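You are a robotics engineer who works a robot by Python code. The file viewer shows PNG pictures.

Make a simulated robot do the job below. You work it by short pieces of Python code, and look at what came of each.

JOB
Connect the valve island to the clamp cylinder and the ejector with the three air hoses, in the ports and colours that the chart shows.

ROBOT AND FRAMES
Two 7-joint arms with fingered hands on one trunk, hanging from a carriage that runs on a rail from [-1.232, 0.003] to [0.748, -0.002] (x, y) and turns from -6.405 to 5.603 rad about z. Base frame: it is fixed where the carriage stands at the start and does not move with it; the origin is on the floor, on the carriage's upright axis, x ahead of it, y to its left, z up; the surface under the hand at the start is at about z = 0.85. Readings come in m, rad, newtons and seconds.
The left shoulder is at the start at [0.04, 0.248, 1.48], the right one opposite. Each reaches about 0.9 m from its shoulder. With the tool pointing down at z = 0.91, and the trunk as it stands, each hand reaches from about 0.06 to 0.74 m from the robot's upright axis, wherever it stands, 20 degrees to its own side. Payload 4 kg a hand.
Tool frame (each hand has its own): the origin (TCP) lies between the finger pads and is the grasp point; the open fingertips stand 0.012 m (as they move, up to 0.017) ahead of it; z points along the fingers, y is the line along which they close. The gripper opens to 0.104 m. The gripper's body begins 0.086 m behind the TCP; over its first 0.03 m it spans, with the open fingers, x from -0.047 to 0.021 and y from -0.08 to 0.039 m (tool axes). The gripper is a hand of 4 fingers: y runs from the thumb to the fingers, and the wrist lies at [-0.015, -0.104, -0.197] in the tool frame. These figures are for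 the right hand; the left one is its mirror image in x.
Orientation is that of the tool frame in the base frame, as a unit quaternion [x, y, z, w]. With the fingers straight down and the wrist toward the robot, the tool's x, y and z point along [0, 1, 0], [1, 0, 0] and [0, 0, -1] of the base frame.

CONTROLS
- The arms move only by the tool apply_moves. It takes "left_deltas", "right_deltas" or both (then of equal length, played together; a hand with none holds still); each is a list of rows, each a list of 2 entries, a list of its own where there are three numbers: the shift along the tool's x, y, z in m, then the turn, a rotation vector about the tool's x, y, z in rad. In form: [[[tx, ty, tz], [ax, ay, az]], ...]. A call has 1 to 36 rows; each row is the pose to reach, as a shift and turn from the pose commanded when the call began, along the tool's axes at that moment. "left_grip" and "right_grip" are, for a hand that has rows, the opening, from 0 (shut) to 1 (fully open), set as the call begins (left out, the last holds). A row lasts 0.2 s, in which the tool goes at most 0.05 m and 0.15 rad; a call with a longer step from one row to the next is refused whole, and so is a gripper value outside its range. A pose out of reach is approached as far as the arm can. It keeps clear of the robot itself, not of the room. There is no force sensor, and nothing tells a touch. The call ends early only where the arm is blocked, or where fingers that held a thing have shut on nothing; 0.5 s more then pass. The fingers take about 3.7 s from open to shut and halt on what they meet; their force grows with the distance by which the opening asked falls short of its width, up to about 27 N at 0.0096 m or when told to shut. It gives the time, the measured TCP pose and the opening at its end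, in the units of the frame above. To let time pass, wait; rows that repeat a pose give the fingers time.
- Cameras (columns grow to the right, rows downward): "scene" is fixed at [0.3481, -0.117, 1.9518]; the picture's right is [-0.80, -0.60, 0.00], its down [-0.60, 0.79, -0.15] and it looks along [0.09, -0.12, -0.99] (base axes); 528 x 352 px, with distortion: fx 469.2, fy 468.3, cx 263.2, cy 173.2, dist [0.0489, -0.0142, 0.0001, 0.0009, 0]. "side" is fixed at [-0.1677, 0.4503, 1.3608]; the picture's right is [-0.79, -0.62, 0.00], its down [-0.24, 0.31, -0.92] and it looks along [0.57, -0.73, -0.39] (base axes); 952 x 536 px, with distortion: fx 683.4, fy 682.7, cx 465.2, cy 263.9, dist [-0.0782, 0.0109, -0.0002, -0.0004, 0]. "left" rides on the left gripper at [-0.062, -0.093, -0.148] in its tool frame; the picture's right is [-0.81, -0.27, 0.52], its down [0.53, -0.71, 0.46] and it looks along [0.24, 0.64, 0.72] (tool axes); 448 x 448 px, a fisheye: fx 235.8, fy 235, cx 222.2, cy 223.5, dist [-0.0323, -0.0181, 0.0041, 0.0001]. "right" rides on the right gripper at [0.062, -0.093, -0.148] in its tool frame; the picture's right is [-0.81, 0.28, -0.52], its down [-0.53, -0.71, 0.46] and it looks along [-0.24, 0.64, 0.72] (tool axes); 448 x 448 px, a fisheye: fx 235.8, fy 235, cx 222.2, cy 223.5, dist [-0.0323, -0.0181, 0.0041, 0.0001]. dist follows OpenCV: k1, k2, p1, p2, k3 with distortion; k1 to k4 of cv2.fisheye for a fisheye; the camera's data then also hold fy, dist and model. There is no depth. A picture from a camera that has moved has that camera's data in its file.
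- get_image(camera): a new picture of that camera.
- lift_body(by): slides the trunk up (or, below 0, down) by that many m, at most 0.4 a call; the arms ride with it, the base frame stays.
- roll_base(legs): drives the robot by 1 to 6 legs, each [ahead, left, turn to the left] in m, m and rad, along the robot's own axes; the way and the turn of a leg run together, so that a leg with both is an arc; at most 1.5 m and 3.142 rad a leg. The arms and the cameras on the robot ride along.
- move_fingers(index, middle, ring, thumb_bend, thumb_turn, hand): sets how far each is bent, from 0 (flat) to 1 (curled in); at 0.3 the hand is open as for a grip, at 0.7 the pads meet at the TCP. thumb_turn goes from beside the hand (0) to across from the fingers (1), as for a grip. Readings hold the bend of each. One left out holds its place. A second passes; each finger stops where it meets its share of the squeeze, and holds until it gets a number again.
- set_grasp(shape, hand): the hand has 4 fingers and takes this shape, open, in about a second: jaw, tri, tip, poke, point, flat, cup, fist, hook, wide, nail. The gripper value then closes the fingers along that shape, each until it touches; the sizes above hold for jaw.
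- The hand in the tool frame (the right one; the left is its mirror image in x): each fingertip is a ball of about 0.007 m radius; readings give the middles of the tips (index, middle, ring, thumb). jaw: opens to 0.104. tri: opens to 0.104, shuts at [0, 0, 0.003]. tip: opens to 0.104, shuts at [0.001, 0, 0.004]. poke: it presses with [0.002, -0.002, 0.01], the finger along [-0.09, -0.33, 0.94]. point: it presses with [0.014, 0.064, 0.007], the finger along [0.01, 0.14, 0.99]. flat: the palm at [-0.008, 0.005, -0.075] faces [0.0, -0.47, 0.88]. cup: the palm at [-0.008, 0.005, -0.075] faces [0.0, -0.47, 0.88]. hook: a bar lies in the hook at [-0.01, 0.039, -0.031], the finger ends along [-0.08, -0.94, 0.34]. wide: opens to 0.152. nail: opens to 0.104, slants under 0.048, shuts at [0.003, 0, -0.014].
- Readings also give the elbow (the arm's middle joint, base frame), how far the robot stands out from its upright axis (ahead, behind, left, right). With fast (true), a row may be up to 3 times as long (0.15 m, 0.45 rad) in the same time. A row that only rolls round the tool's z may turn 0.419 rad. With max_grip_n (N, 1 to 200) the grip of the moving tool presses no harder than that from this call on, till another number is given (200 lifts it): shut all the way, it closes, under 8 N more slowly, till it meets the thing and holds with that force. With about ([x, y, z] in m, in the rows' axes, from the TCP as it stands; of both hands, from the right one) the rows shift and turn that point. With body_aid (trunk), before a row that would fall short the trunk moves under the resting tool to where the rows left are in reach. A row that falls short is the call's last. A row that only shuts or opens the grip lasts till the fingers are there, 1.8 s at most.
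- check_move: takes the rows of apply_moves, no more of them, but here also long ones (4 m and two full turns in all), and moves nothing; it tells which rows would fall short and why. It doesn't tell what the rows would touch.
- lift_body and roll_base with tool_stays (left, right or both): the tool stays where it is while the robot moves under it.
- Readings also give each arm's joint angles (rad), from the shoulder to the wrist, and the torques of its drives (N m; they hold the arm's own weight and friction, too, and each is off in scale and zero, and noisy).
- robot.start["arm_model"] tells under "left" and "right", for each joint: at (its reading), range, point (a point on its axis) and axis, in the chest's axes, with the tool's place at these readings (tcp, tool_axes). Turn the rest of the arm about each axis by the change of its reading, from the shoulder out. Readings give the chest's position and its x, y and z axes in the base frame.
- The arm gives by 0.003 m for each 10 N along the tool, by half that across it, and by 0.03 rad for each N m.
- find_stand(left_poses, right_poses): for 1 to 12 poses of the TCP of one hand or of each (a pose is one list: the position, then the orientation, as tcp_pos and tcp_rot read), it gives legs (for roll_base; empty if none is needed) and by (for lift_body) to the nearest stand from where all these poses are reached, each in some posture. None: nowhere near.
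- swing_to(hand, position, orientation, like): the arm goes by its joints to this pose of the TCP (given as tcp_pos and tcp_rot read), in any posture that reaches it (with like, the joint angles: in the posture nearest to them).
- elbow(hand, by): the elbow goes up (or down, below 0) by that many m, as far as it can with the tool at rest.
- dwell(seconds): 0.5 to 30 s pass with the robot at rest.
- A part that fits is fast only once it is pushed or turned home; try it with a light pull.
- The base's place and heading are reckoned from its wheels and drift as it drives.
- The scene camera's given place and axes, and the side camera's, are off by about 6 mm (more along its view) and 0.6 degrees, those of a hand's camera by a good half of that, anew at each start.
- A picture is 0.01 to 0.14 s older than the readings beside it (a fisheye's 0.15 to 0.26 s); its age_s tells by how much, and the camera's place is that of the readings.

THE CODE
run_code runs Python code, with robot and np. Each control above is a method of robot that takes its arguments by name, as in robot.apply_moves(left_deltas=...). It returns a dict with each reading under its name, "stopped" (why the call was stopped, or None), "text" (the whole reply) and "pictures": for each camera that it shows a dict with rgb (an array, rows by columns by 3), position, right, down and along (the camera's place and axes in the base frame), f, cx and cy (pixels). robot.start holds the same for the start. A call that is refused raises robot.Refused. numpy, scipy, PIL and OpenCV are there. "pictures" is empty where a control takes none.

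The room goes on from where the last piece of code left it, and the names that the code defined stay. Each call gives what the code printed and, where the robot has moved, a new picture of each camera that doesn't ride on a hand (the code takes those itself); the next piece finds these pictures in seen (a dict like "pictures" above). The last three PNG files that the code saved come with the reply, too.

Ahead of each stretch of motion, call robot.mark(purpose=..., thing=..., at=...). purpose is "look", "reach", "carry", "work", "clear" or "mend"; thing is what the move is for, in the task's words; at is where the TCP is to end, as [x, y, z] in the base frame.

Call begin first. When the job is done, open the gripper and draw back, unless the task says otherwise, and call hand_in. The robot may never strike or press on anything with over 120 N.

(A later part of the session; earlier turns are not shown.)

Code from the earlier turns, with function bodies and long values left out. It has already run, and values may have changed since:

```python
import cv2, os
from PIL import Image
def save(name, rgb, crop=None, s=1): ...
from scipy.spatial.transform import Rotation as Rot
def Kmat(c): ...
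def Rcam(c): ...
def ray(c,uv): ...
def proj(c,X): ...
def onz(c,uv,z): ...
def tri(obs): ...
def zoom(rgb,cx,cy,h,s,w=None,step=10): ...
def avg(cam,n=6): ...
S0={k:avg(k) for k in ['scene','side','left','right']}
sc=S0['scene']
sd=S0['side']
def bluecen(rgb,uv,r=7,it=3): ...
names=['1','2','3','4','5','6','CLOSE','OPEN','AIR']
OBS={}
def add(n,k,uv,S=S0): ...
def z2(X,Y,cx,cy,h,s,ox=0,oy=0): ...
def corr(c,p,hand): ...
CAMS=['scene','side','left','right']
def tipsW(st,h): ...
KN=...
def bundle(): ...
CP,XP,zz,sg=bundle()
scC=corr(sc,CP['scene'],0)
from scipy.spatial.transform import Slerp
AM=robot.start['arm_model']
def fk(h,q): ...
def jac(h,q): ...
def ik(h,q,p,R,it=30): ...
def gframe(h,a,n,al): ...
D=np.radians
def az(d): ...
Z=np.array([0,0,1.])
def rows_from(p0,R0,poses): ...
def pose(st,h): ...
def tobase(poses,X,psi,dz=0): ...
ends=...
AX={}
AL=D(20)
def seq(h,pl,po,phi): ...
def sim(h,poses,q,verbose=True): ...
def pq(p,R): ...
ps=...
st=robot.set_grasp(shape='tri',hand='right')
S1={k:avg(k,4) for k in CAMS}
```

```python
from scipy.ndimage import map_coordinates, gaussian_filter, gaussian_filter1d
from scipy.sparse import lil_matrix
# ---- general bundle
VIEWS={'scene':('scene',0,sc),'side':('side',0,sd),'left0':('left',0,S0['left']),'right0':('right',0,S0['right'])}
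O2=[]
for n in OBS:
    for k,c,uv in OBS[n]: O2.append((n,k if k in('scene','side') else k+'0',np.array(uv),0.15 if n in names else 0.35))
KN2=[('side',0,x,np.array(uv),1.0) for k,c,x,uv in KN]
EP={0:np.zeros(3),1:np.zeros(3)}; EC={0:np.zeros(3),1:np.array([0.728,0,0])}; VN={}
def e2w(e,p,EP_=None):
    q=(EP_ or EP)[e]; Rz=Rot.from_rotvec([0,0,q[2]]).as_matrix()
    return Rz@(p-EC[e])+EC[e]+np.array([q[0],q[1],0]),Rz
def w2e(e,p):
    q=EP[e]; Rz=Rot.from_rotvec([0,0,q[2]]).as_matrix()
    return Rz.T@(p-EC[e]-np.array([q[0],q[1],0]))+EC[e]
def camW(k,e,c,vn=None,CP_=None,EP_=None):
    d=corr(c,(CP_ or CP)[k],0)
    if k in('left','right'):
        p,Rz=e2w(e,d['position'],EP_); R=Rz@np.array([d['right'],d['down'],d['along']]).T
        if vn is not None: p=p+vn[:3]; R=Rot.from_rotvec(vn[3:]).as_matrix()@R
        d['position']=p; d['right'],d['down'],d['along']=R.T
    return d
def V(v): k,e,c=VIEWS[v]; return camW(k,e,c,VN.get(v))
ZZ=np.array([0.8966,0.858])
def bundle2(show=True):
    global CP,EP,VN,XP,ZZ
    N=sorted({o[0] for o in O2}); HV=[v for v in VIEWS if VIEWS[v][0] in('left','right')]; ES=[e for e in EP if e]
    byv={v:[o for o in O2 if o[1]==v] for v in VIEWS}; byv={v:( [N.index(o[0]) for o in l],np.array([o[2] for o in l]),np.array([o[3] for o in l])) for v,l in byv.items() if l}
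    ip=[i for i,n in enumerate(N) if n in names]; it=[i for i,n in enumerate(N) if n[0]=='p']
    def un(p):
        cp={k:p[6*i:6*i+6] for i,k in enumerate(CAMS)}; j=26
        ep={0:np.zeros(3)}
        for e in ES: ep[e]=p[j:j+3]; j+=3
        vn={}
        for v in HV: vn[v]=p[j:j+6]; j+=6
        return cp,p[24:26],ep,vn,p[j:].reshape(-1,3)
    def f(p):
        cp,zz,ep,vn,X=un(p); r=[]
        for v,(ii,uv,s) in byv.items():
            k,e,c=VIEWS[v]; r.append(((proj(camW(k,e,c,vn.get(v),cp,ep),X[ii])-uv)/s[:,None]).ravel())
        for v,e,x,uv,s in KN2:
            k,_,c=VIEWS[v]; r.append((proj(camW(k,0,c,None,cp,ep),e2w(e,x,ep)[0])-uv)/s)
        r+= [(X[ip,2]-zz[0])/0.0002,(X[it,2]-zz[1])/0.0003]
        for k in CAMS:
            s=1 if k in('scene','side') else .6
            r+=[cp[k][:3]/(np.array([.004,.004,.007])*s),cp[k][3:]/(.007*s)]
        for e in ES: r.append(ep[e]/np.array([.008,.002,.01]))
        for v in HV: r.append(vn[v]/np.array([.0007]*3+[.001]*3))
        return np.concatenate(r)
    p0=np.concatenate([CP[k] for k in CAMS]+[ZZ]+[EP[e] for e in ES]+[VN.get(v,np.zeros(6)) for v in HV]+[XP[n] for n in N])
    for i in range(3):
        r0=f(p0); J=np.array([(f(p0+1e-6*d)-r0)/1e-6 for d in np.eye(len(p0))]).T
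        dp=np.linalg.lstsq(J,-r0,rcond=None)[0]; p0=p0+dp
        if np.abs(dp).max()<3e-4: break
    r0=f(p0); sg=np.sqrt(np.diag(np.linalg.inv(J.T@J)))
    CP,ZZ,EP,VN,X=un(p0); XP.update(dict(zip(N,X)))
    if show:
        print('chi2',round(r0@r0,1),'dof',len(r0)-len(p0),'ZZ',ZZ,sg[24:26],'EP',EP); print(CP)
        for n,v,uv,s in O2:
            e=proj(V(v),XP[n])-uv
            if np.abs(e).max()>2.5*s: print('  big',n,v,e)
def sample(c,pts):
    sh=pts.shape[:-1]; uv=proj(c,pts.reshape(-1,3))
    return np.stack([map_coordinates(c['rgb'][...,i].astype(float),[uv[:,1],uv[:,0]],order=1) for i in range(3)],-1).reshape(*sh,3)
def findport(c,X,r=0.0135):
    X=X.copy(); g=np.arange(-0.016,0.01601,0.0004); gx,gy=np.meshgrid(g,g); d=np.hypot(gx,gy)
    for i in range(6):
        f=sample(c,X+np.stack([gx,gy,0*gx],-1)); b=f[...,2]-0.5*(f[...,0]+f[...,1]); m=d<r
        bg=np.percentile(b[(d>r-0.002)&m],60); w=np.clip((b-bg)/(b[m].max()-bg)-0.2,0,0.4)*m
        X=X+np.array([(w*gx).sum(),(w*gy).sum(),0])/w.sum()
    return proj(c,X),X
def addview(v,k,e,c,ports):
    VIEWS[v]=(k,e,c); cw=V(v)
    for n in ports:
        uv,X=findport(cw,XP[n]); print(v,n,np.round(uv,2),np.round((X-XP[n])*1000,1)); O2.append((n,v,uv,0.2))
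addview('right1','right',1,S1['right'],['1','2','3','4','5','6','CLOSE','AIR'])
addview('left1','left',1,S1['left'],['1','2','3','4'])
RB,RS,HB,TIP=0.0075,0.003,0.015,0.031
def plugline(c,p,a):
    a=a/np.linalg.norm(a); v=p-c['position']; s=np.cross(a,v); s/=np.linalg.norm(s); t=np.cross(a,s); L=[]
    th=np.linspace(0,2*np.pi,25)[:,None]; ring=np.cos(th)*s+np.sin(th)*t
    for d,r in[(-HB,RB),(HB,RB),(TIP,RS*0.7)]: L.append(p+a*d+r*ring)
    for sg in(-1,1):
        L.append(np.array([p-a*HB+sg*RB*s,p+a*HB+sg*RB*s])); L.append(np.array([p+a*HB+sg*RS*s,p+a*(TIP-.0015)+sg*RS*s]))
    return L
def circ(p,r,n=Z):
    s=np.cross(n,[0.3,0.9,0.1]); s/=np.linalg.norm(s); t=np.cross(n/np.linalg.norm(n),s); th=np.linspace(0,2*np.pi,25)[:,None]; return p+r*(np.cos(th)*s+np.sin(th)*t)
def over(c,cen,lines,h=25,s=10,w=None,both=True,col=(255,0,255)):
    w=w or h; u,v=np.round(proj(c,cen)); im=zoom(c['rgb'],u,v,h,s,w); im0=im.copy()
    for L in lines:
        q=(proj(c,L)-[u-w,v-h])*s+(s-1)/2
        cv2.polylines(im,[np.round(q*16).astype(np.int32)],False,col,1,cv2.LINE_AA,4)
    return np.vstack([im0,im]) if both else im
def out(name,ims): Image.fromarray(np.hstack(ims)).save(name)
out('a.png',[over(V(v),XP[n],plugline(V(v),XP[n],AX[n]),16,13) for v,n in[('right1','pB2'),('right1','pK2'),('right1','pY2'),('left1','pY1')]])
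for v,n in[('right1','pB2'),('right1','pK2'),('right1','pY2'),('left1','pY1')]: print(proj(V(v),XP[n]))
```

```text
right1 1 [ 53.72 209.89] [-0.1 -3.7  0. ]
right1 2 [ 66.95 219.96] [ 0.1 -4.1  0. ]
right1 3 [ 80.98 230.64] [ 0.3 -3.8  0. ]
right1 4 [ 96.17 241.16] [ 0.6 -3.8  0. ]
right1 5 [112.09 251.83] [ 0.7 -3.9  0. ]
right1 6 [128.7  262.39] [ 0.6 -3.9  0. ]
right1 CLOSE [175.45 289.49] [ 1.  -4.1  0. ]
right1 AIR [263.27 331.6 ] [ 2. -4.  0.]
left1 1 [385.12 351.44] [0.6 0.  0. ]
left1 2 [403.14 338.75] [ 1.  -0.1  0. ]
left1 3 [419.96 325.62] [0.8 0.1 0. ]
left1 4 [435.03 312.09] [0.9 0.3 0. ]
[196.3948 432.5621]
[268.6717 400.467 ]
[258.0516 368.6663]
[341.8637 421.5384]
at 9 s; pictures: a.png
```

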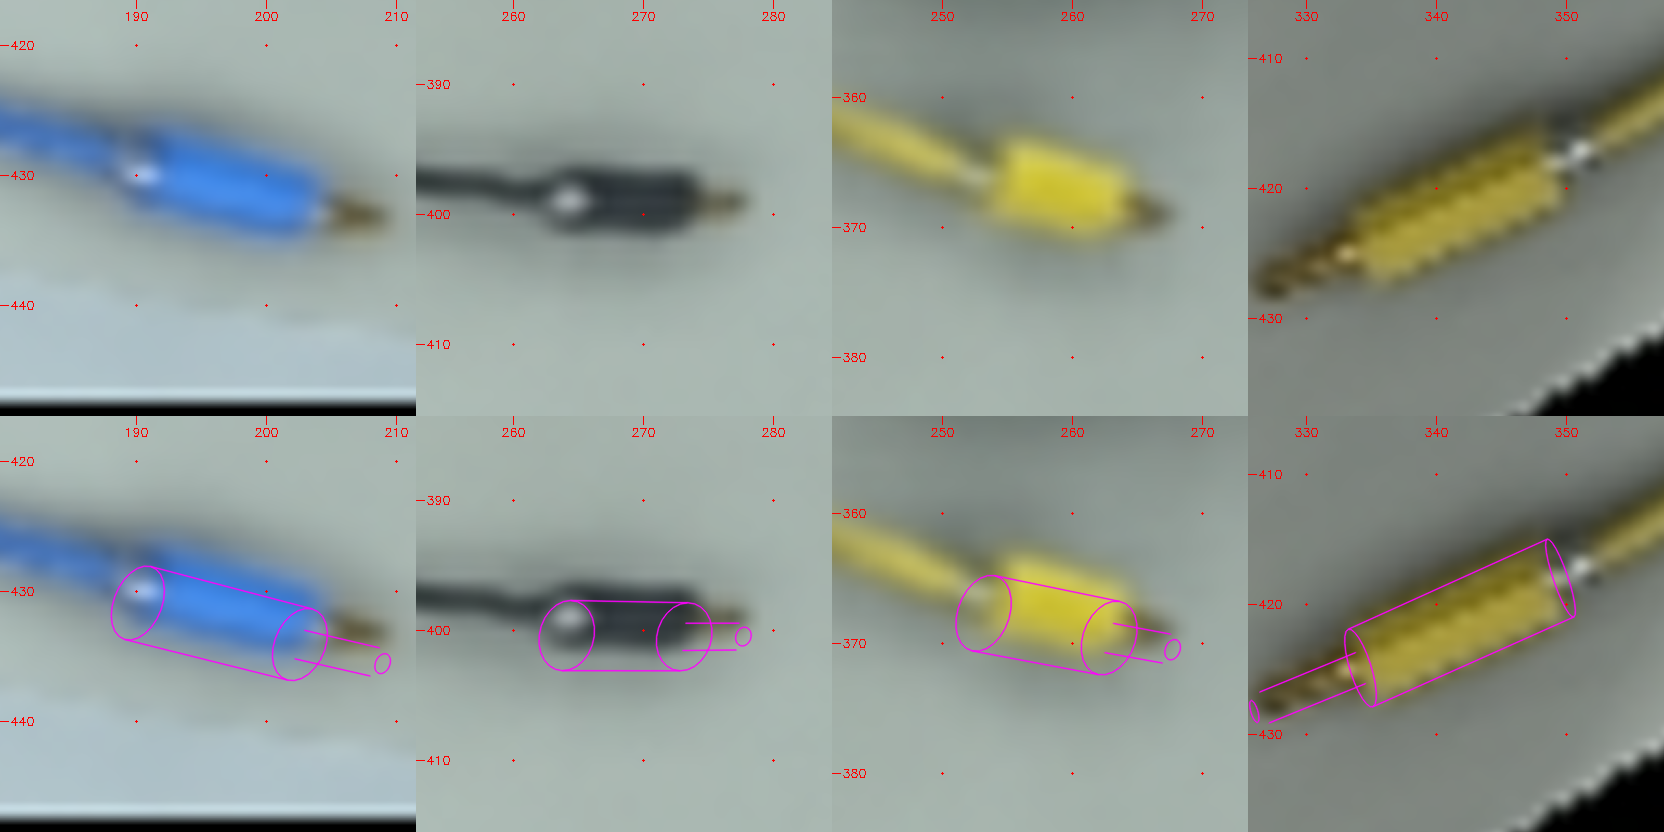

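```python
O2+=[('pB2','right1',np.array([197,431.3]),.35),('pK2','right1',np.array([268.2,399.0]),.35),('pY2','right1',np.array([258.3,367.2]),.35),('pY1','left1',np.array([341.7,421.4]),.35)]
bundle2()
CMD={}
def sync(st,hs=('left','right')):
    for h in hs: CMD[h]=pose(st,h)
sync(st)
def mkpath(p0,R0,wps,v=0.035,w=0.11,smooth=0.12,n=None,nmin=2):
    Ps=[p0];Qs=[R0];cost=[0]
    for p,R in wps:
        c=max(np.linalg.norm(p-Ps[-1])/v,Rot.from_matrix(Qs[-1].T@R).magnitude()/w,1e-3); Ps.append(p);Qs.append(R);cost.append(cost[-1]+c)
    cost=np.array(cost); T=cost[-1]; Ps=np.array(Ps); M=400; t=np.linspace(0,T,M)
    pp=np.array([np.interp(t,cost,Ps[:,i]) for i in range(3)]).T
    qq=Slerp(cost,Rot.from_matrix(Qs))(np.clip(t,0,T)).as_quat()
    for i in range(1,M):
        if qq[i]@qq[i-1]<0: qq[i]*=-1
    A=np.c_[pp,qq]
    if len(wps)>1:
        sg=min(0.8/T,smooth)*M; B=np.vstack([2*A[0]-A[:0:-1],A,2*A[-1]-A[-2::-1]]); A=gaussian_filter1d(B,sg,axis=0)[M-1:2*M-1]
    n=n or int(min(36,max(nmin,np.ceil(T+1.5))))
    sp=np.minimum(1,np.minimum((np.arange(n)+1)/2.5,(n-np.arange(n))/3.0)); s=np.cumsum(sp)/sp.sum()
    A=np.array([np.interp(s,np.linspace(0,1,M),A[:,i]) for i in range(7)]).T
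    return [(a[:3],Rot.from_quat(a[3:]).as_matrix()) for a in A]
LOG=[]
def rep(st,h):
    p,R=pose(st,h); pc,Rc=CMD[h]
    print(h,'t',st['clock'],'stop',st['stopped'],'tcp',p,'err mm',np.round((p-pc)*1000,1),'rot',np.round(Rot.from_matrix(R@Rc.T).as_rotvec(),3),'open',st[h+'_opening'],'bend',st[h+'_bend'])
    print('   tips',st[h+'_fingertips'],'\n   q',st[h+'_joint angles'],'tau',st[h+'_joint torques'],'chest',st['chest position'])
    extra=[l for l in st['text'].split('\n') if l.split(':')[0] not in robot.start]
    if extra: print('   ',extra)
def go(h,wps,grip=None,check=True,hold=0,N=None,**kw):
    global st
    ps=mkpath(*CMD[h],wps,**kw); ps+= [ps[-1]]*hold; rows=rows_from(*CMD[h],ps); a={h+'_deltas':rows}
    if check:
        t=robot.check_move(**a)['text']
        if 'every row is in reach' not in t: raise RuntimeError(t)
    if grip is not None: a[h+'_grip']=float(grip)
    if N is not None: a['max_grip_n']=N
    st=robot.apply_moves(**a); CMD[h]=ps[-1]; LOG.append((h,CMD[h],{k:v for k,v in st.items() if k!='pictures'})); rep(st,h); return st
def grip(h,g,N=None,n=1):
    global st
    a={h+'_deltas':[[[0,0,0],[0,0,0]]]*n,h+'_grip':float(g)}
    if N is not None: a['max_grip_n']=N
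    st=robot.apply_moves(**a); LOG.append((h,CMD[h],{k:v for k,v in st.items() if k!='pictures'})); rep(st,h); return st
Rg=gframe('right',AX['pK1'],-Z,AL)
print(XP['pK1'])
go('right',[(np.array([0.52,-0.26,0.98]),Slerp([0,1],Rot.from_matrix([CMD['right'][1],Rg]))(0.7).as_matrix()),(w2e(1,XP['pK1'])+0.04*Z,Rg)],grip=0.28)
c=avg('right',3); VIEWS['r2']=('right',1,c); st2=st; sd2=avg('side',3)
save('a.png',c['rgb'],None,2)
out('b.png',[over(V('r2'),XP[n],plugline(V('r2'),XP[n],AX[n]),40,6) for n in['pK1','pY1','pB1']])
```

```text
chi2 53.8 dof 114 ZZ [0.8966 0.8582] [0.0015 0.0015] EP {0: array([0., 0., 0.]), 1: array([-0.0007,  0.0015, -0.0011])}
{'scene': array([ 0.0001,  0.0001,  0.0077, -0.006 , -0.0047,  0.002 ]), 'side': array([ 0.0016, -0.0005,  0.0018,  0.0054,  0.0007,  0.0035]), 'left': array([ 0.0001, -0.0036,  0.0027, -0.0023,  0.0002, -0.0038]), 'right': array([-0.0014,  0.0028, -0.0066, -0.0064, -0.0011, -0.0027])}
[ 0.6455 -0.1892  0.8581]
right t 11.8 stop None tcp [ 0.6467 -0.1914  0.8965] err mm [ 0.3 -0.6 -1.6] rot [-0.001  0.003 -0.001] open 0.0297 bend [0.59, 0.59, 0.95, 0.59, 1.0]
   tips [[0.0089, 0.022, 0.0034], [-0.009, 0.0222, 0.0047], [-0.0243, -0.0067, -0.0549], [0.0, -0.0227, 0.0035]] 
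   q [-0.862, 0.202, -0.34, 2.011, -0.019, -0.424, 0.368] tau [-4.57, 0.28, -1.02, 7.53, 0.29, 0.68, -0.12] chest [0.7272, -0.0031, 1.4809]
    ["right joints allow a turn about the tool's z of: [0.349, -5.411]"]
at 12 s; pictures: scene, side, a.png, b.png
```

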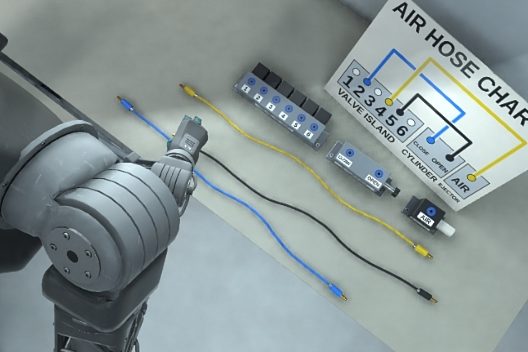

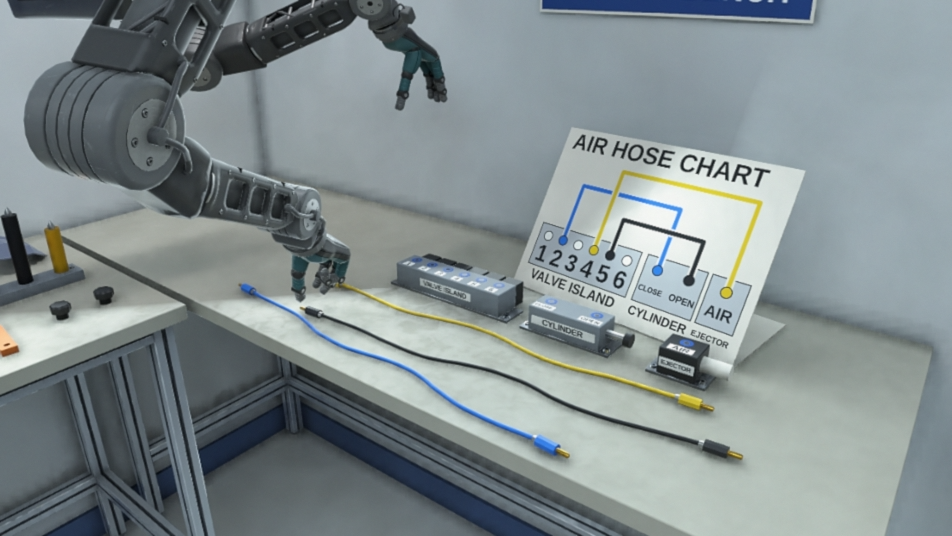

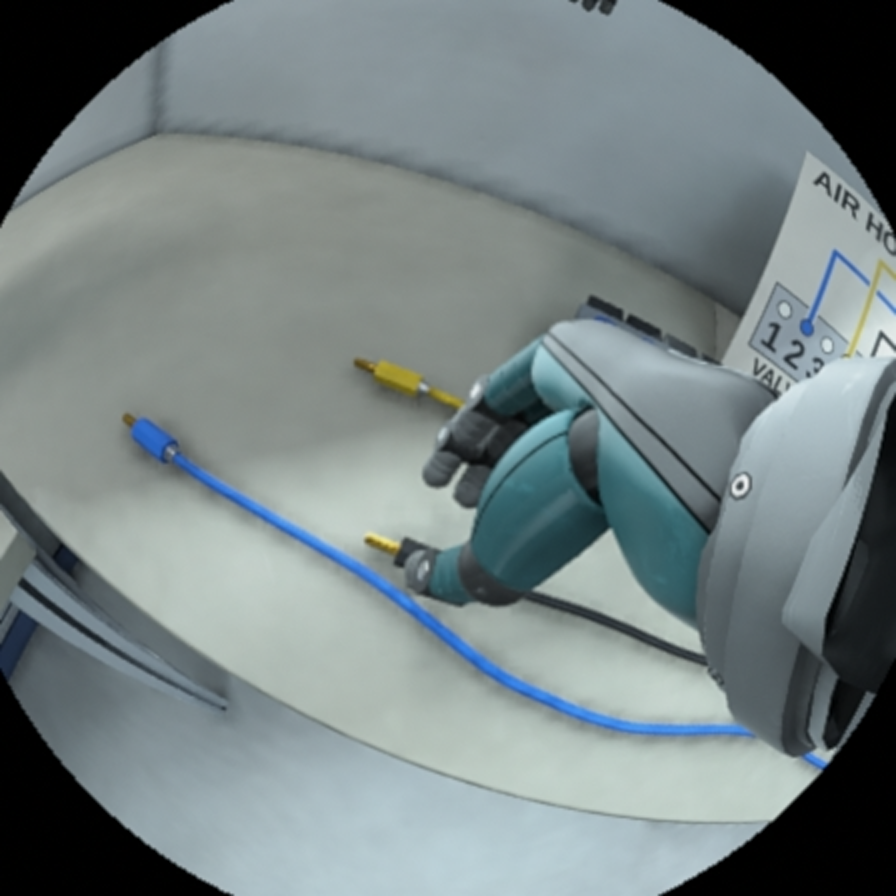

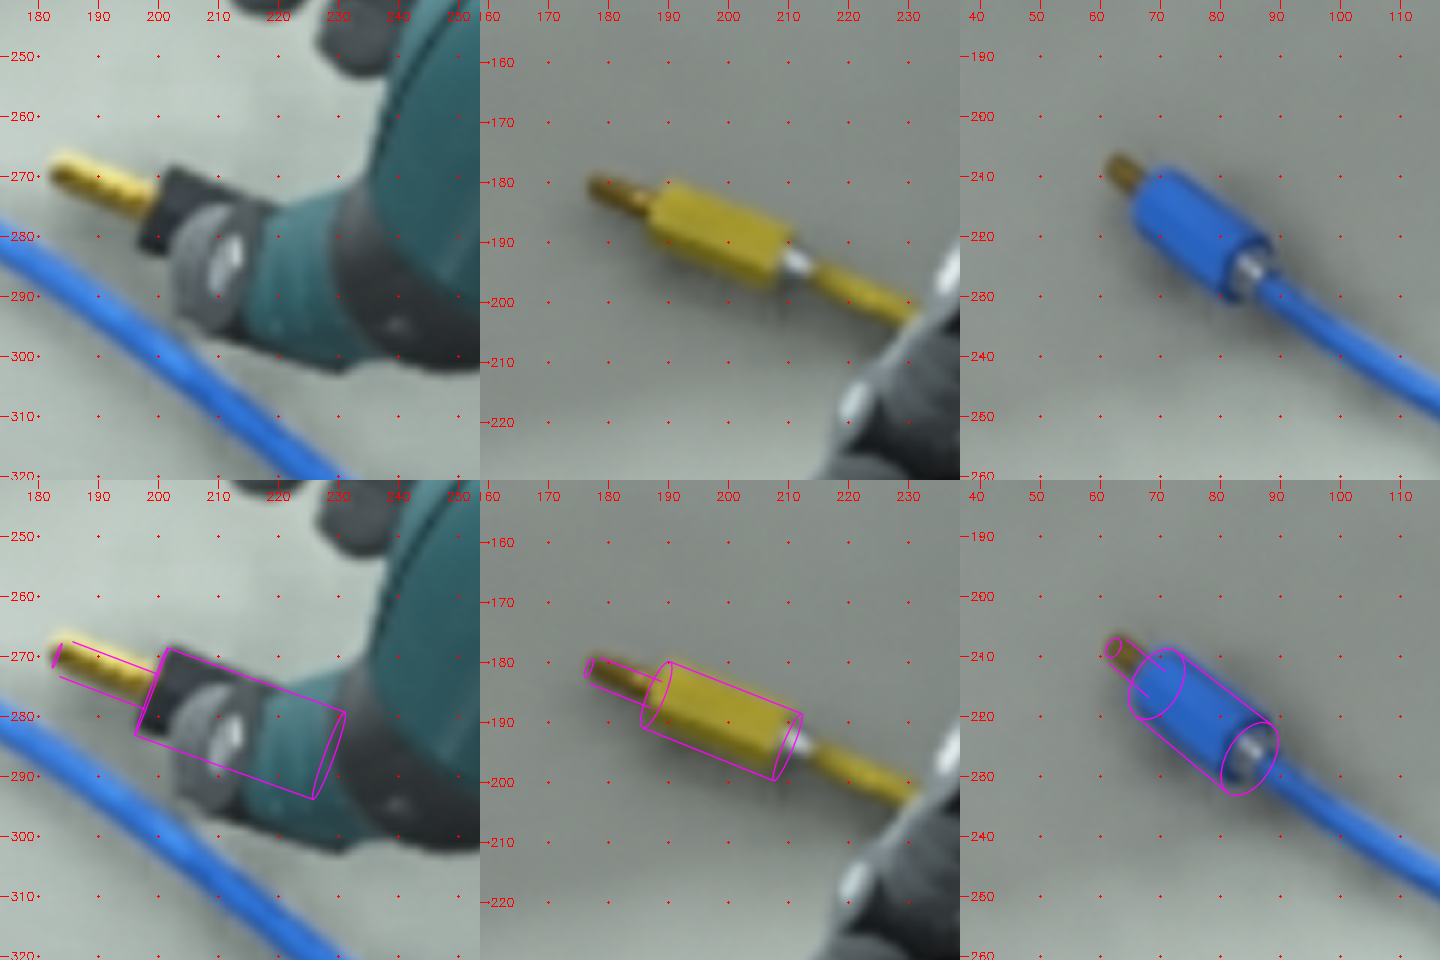

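```python
HB=0.014; RB=0.0073
cv=V('r2')
O2+=[('pK1','r2',proj(cv,XP['pK1'])+[-0.2,-0.7],.4),('pY1','r2',proj(cv,XP['pY1'])+[-0.1,-0.6],.3),('pB1','r2',proj(cv,XP['pB1'])+[-0.3,-0.9],.3)]
def camT(h,c,CP_=None):
    m=1 if h=='right' else -1; d=dict(c); d['position']=np.array([0.062*m,-0.093,-0.148])
    d['right']=np.array([-0.8103,0.2748*m,-0.5179*m]); d['down']=np.array([-0.5325*m,-0.7134,0.4554]); d['along']=np.array([-0.2446*m,0.6448,0.7241])
    return corr(d,(CP_ or CP)[h],0)
def ball(c,p,r=0.007): return circ(p,r,p-c['position'])
ct=camT('right',c); T=np.array(st['right_fingertips'])
sv=dict(V('side')); sv['rgb']=sd2['rgb']; TW=np.array([e2w(1,x)[0] for x in tipsW(st,'right')]); TL=np.array([e2w(1,x)[0] for x in tipsW(st,'left')])
out('a.png',[over(ct,T[:2].mean(0),[ball(ct,t) for t in T],25,10),over(sv,TW.mean(0)-0.01*Z,[ball(sv,t) for t in TW]+plugline(sv,XP['pK1'],AX['pK1']),25,10,w=35),over(sv,TL[[0,3]].mean(0),[ball(sv,t) for t in TL],25,10,w=35)])
for uv in [(185,283),(200,296),(210,305),(222,316)]:
    x=onz(cv,uv,0.854)-XP['pK1']; print(x@AX['pK1'],x@np.cross(Z,AX['pK1']))
p,R=pose(st,'right'); print(R.T@(c['position']-p))
```

```text
0.024711201757327165 0.010476443453265687
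0.007148919439102005 0.01760681318550221
-0.004380329714070641 0.02278318507181124
-0.018077844840957494 0.029338060633631844
[ 0.0621 -0.0921 -0.1495]
at 12 s; pictures: a.png
```

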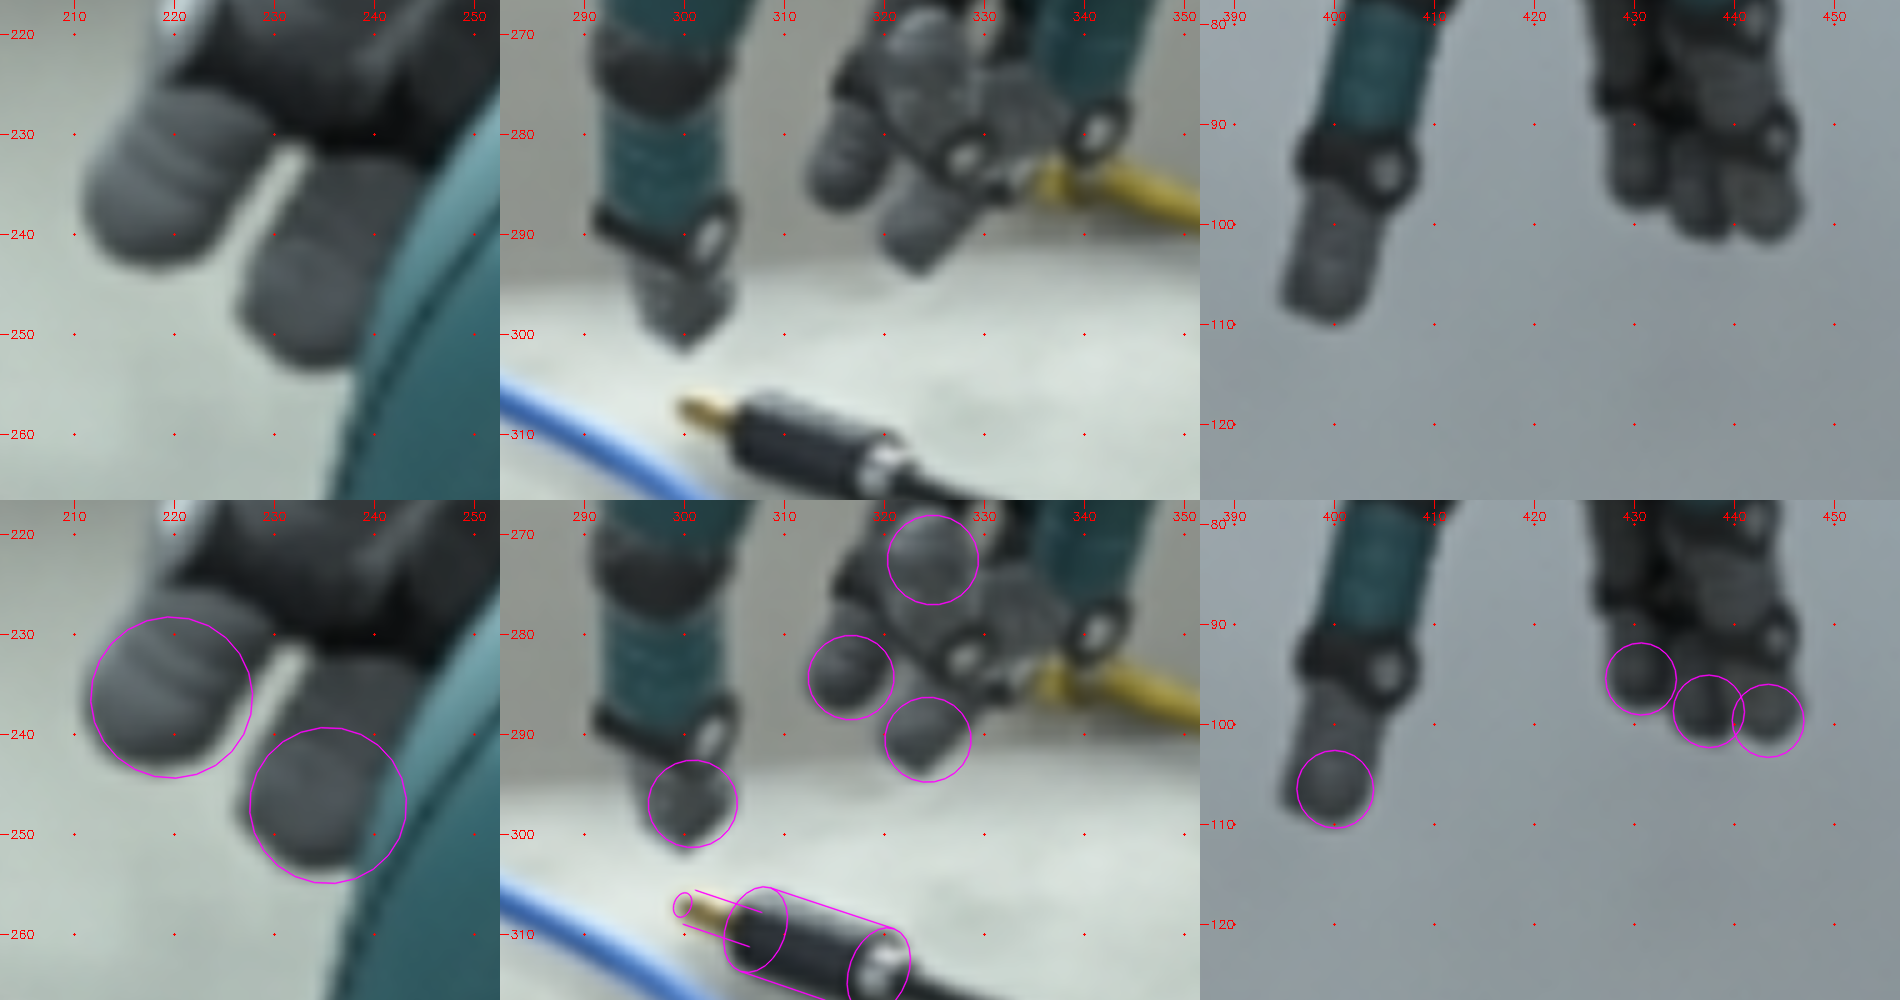

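```python
for x,o in zip(tipsW(st,'right')[[0,1,3]],[(-0.2,-0.6),(-0.4,-0.4),(-0.6,-0.1)]): KN2.append(('side',1,x,proj(sv,e2w(1,x)[0])+o,0.7))
for x,o in zip(tipsW(st,'left'),[(0,-0.5),(0,-0.4),(0,-1.2),(-0.8,-0.3)]): KN2.append(('side',1,x,proj(sv,e2w(1,x)[0])+o,0.8))
KT=[('right',T[0],proj(ct,T[0])+[-0.9,-0.7],1.0),('right',T[1],proj(ct,T[1])+[-0.9,-0.6],1.0)]
import inspect
def bundle2(show=True):
    global CP,EP,VN,XP,ZZ
    N=sorted({o[0] for o in O2}); HV=[v for v in VIEWS if VIEWS[v][0] in('left','right')]; ES=[e for e in EP if e]
    byv={v:[o for o in O2 if o[1]==v] for v in VIEWS}; byv={v:( [N.index(o[0]) for o in l],np.array([o[2] for o in l]),np.array([o[3] for o in l])) for v,l in byv.items() if l}
    HV=[v for v in HV if v in byv]
    ip=[i for i,n in enumerate(N) if n in names]; it=[i for i,n in enumerate(N) if n[0]=='p']
    def un(p):
        cp={k:p[6*i:6*i+6] for i,k in enumerate(CAMS)}; j=26
        ep={0:np.zeros(3)}
        for e in ES: ep[e]=p[j:j+3]; j+=3
        vn={}
        for v in HV: vn[v]=p[j:j+6]; j+=6
        return cp,p[24:26],ep,vn,p[j:].reshape(-1,3)
    def f(p):
        cp,zz,ep,vn,X=un(p); r=[]
        for v,(ii,uv,s) in byv.items():
            k,e,c=VIEWS[v]; r.append(((proj(camW(k,e,c,vn.get(v),cp,ep),X[ii])-uv)/s[:,None]).ravel())
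        for v in('side','scene'):
            l=[o for o in KN2 if o[0]==v]
            if l: r.append(((proj(camW(v,0,VIEWS[v][2],None,cp,ep),np.array([e2w(o[1],o[2],ep)[0] for o in l]))-np.array([o[3] for o in l]))/np.array([o[4] for o in l])[:,None]).ravel())
        for h in('left','right'):
            l=[o for o in KT if o[0]==h]
            if l: r.append(((proj(camT(h,S0[h],cp),np.array([o[1] for o in l]))-np.array([o[2] for o in l]))/np.array([o[3] for o in l])[:,None]).ravel())
        r+= [(X[ip,2]-zz[0])/0.0002,(X[it,2]-zz[1])/0.0003]
        for k in CAMS:
            s=1 if k in('scene','side') else .6
            r+=[cp[k][:3]/(np.array([.004,.004,.007])*s),cp[k][3:]/(.007*s)]
        for e in ES: r.append(ep[e]/np.array([.008,.002,.01]))
        for v in HV: r.append(vn[v]/np.array([.0007]*3+[.001]*3))
        return np.concatenate(r)
    p0=np.concatenate([CP[k] for k in CAMS]+[ZZ]+[EP[e] for e in ES]+[VN.get(v,np.zeros(6)) for v in HV]+[XP[n] for n in N])
    for i in range(3):
        r0=f(p0); J=np.array([(f(p0+1e-6*d)-r0)/1e-6 for d in np.eye(len(p0))]).T
        dp=np.linalg.lstsq(J,-r0,rcond=None)[0]; p0=p0+dp
        if np.abs(dp).max()<2e-3: break
    r0=f(p0); sg=np.sqrt(np.diag(np.linalg.inv(J.T@J)))
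    CP,ZZ,EP,VN,X=un(p0); XP.update(dict(zip(N,X)))
    if show:
        print('chi2',round(r0@r0,1),'dof',len(r0)-len(p0),'ZZ',ZZ,sg[24:26],'EP',EP); print(CP)
        for n,v,uv,s in O2:
            e=proj(V(v),XP[n])-uv
            if np.abs(e).max()>2.5*s: print('  big',n,v,e)
bundle2()
CMD['right']=(CMD['right'][0]+[0,0,-0.0008],CMD['right'][1])
BE=D(4)
def grasp_pose(h,p,a,e):
    R0=gframe(h,a,-Z,AL); R=gframe(h,a,-Z*np.cos(BE)+R0[:,1]*np.sin(BE),AL)
    return w2e(e,p)-0.004*a+0.006*Z,R
a=AX['pK1']; pg,Rg=grasp_pose('right',XP['pK1'],a,1); print(pg)
go('right',[(pg-0.018*a+0.012*Z,Rg),(pg-0.016*a+0.001*Z,Rg),(pg,Rg)],grip=0.195,v=0.008,smooth=0.05)
def snap(h,e,tag=None,n=3):
    global C
    C={k:camW(k,e,avg(k,n)) for k in CAMS}; C['T']=camT(h,C[h]); 
    if tag: VIEWS[tag]=(h,e,avg(h,n))
    return C
snap('right',1)
TW=np.array([e2w(1,x)[0] for x in tipsW(st,'right')]); print((TW-XP['pK1'])@np.array([a,np.cross(Z,a),Z]).T)
out('a.png',[over(C[k],XP['pK1'],[ball(C[k],t) for t in TW[[0,1,3]]]+plugline(C[k],XP['pK1'],a),hh,s,w=hh*3//2) for k,hh,s in[('right',40,6),('side',24,10)]])
```

```text
chi2 58.1 dof 138 ZZ [0.8959 0.8575] [0.0007 0.0007] EP {0: array([0., 0., 0.]), 1: array([ 0.0003,  0.0014, -0.001 ])}
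{'scene': array([ 0.0003, -0.0001,  0.0078, -0.0056, -0.005 ,  0.0016]), 'side': array([ 0.0019, -0.001 ,  0.0021,  0.0046,  0.0003,  0.0038]), 'left': array([ 0.0004, -0.0038,  0.0033, -0.002 ,  0.0001, -0.0039]), 'right': array([-0.0008,  0.0035, -0.0059, -0.0059, -0.0014, -0.0026])}
[ 0.6421 -0.1915  0.8634]
right t 13.9 stop None tcp [ 0.642  -0.1926  0.8645] err mm [-0.1 -1.1  1.1] rot [ 0.    -0.004 -0.003] open 0.019 bend [0.62, 0.62, 0.95, 0.63, 1.0]
   tips [[0.0081, 0.0168, 0.0036], [-0.0092, 0.0171, 0.0031], [-0.0243, -0.0067, -0.0549], [0.0005, -0.0179, 0.0035]] 
   q [-0.824, 0.204, -0.339, 1.869, -0.01, -0.253, 0.358] tau [-5.68, 0.15, -0.57, 6.68, 0.09, 0.74, -0.13] chest [0.7273, -0.003, 1.4809]
    ["right joints allow a turn about the tool's z of: [0.349, -5.236]"]
[[ 0.0046 -0.0179  0.0077]
 [-0.0118 -0.0186  0.0022]
 [-0.046   0.0088  0.0496]
 [-0.0024  0.0165  0.0027]]
at 14 s; pictures: scene, side, a.png
```

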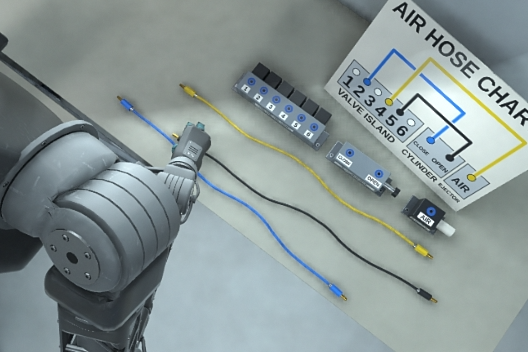

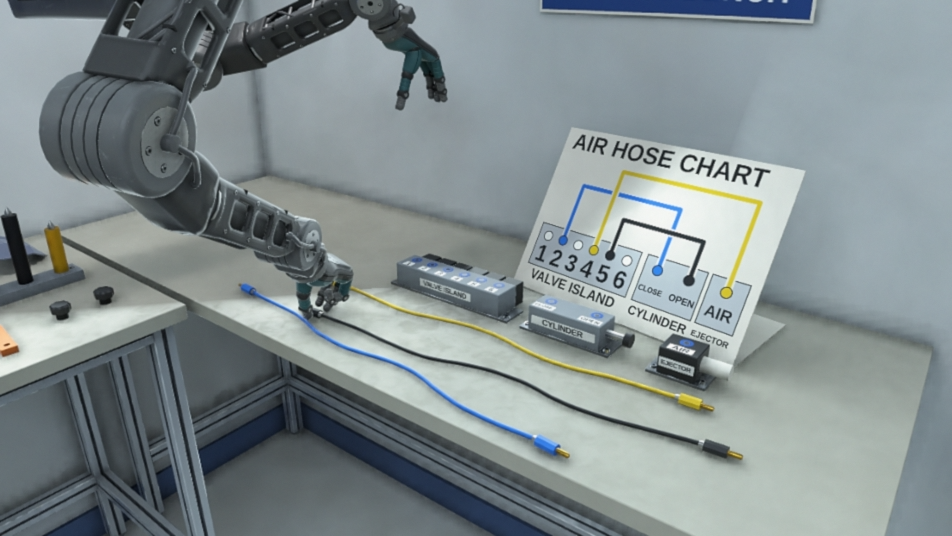

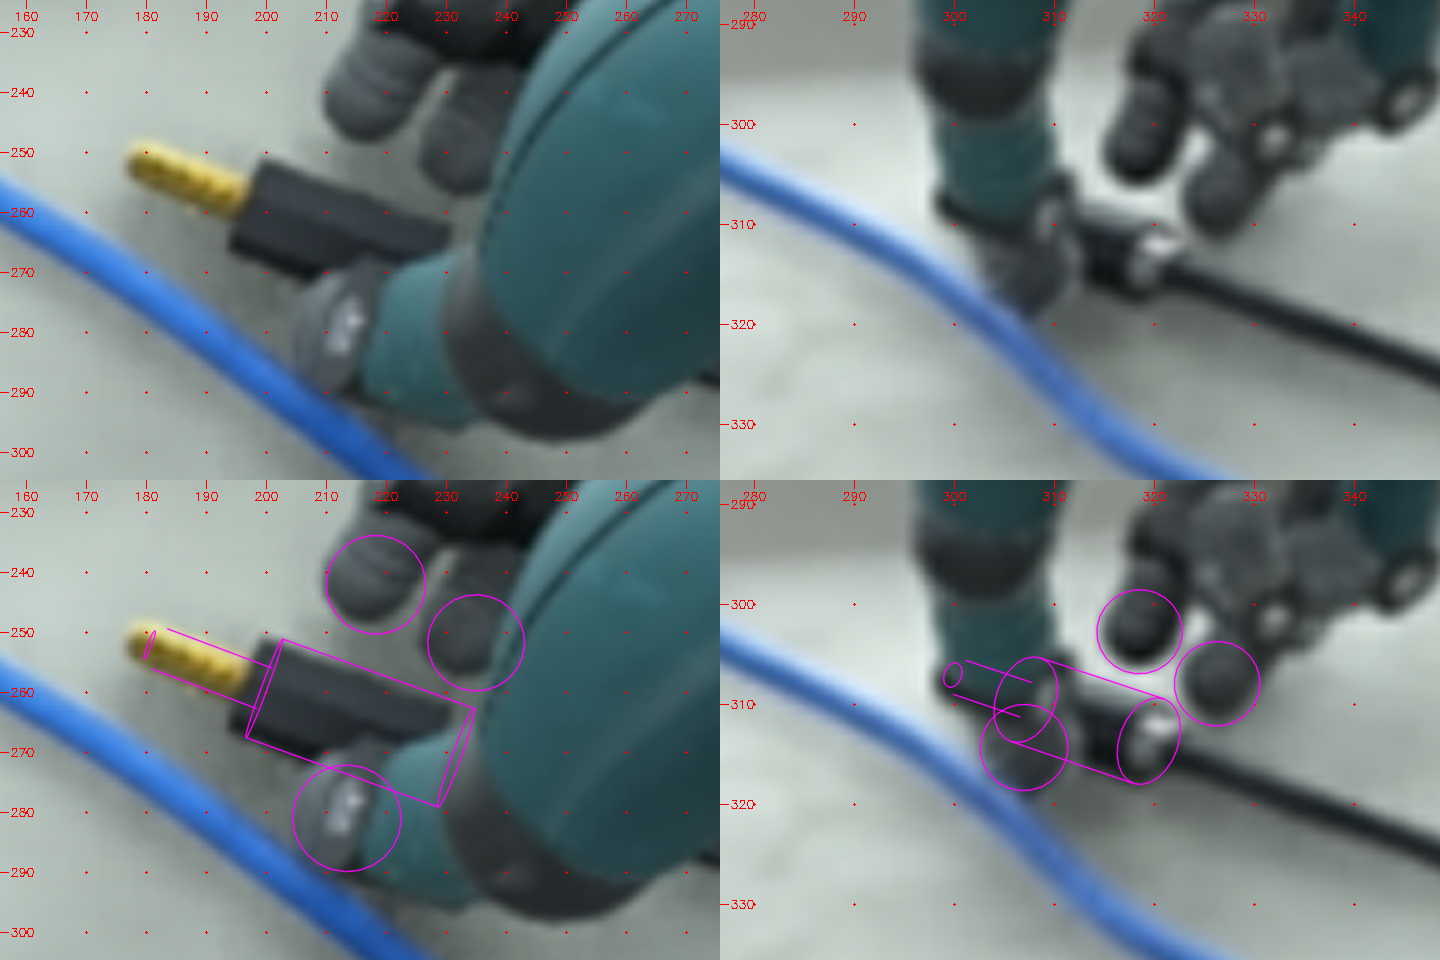

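```python
AL=D(17); BE=D(2)
def grasp_pose(h,p,a,e):
    R0=gframe(h,a,-Z,AL); R=gframe(h,a,-Z*np.cos(BE)+R0[:,1]*np.sin(BE),AL)
    m=R@np.array([-0.0092*(1 if h=='right' else -1),0,0.0033])
    return w2e(e,p)-0.0100*a+0.0000*Z-m,R
pg,Rg=grasp_pose('right',XP['pK1'],a,1); print(pg-CMD['right'][0])
go('right',[(pg+[0,0.0005,-0.0008],Rg)])
grip('right',0,N=200)
snap('right',1)
TW=np.array([e2w(1,x)[0] for x in tipsW(st,'right')]); print((TW-XP['pK1'])@np.array([a,np.cross(Z,a),Z]).T)
out('a.png',[over(C[k],XP['pK1'],[ball(C[k],t) for t in TW[[0,1,3]]]+plugline(C[k],XP['pK1'],a),hh,s,w=hh*3//2) for k,hh,s in[('right',40,6),('side',24,10)]])
```

```text
[ 0.0018  0.0004 -0.0002]
right t 14.7 stop None tcp [ 0.6429 -0.1925  0.8647] err mm [-1.  -1.9  2.2] rot [-0.006 -0.006  0.002] open 0.0191 bend [0.62, 0.63, 0.95, 0.63, 1.0]
   tips [[0.0081, 0.0168, 0.0036], [-0.0092, 0.0171, 0.0031], [-0.0243, -0.0067, -0.0549], [0.0005, -0.0179, 0.0035]] 
   q [-0.834, 0.148, -0.323, 1.885, -0.07, -0.316, 0.333] tau [-5.16, 0.34, -0.32, 5.79, 0.04, 0.53, -0.15] chest [0.7273, -0.003, 1.481]
    ["right joints allow a turn about the tool's z of: [0.175, -5.411]"]
right t 16.0 stop None tcp [ 0.644  -0.1932  0.8644] err mm [ 0.1 -2.6  1.9] rot [-0.002 -0.001 -0.001] open 0.0026 bend [0.7, 0.66, 0.98, 0.68, 1.0]
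   tips [[0.0122, 0.0044, 0.003], [-0.0047, 0.0114, 0.0041], [-0.0253, -0.0072, -0.0602], [-0.0017, -0.0118, 0.003]] 
   q [-0.836, 0.14, -0.321, 1.89, -0.077, -0.325, 0.33] tau [-6.39, 0.29, -1.18, 5.64, 0.1, 0.12, -0.19] chest [0.7271, -0.0031, 1.4809]
    ["right joints allow a turn about the tool's z of: [0.175, -5.411]"]
[[ 0.0103 -0.0063  0.0078]
 [-0.0056 -0.0135  0.0021]
 [-0.0441  0.0073  0.0568]
 [-0.003   0.0098  0.0032]]
at 16 s; pictures: scene, side, a.png
```

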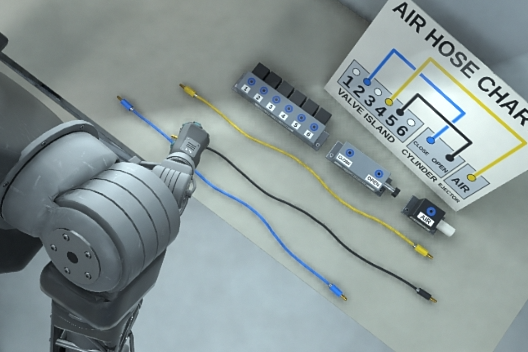

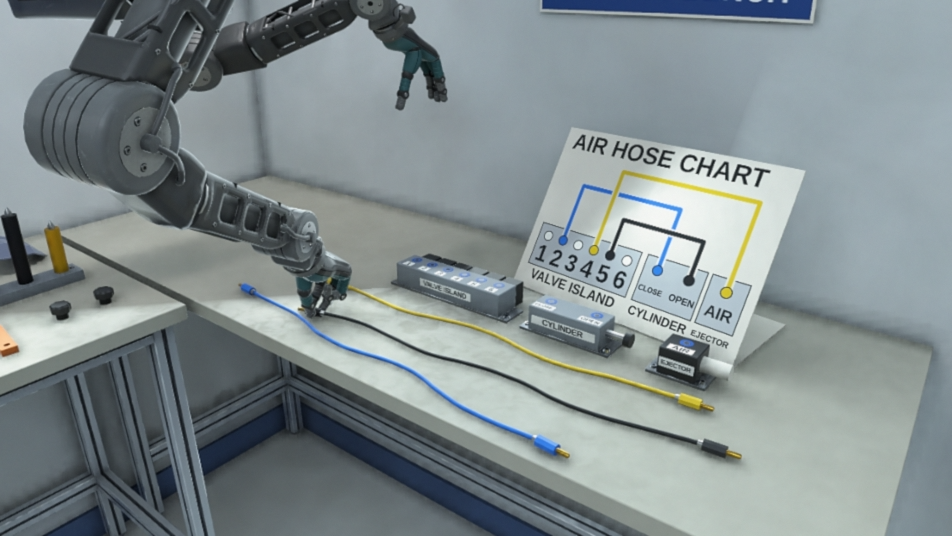

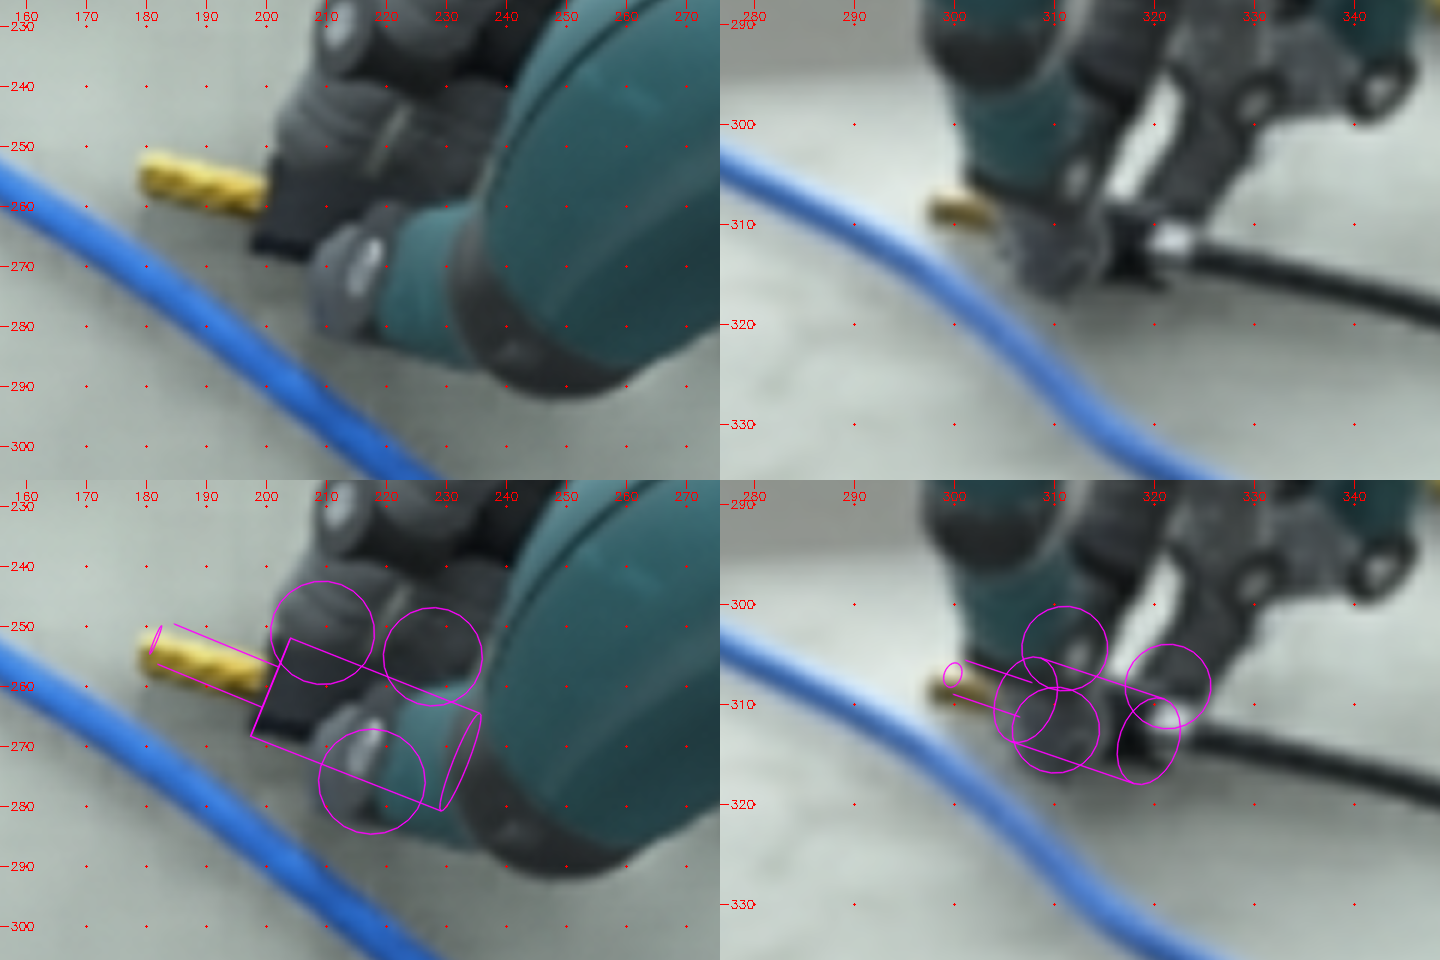

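```python
def gam(rgb,g=0.55): return (255*(rgb/255.)**g).astype(np.uint8)
cr=avg('right',8); cs=avg('side',8)
out('a.png',[zoom(gam(cr['rgb']),210,255,40,10),zoom(gam(cs['rgb']),318,302,25,16)])
out('b.png',[zoom(VIEWS['r2'][2]['rgb'],78,220,20,15),zoom(VIEWS['r2'][2]['rgb'],197,188,20,15),zoom(cs['rgb'],549,446,20,15)])
out('c.png',[zoom(sc['rgb'],195,228,30,10),zoom(sc['rgb'],420,165,30,10),zoom(sd['rgb'],325,35,30,10)])
```

```text
at 16 s; pictures: a.png, b.png, c.png
```

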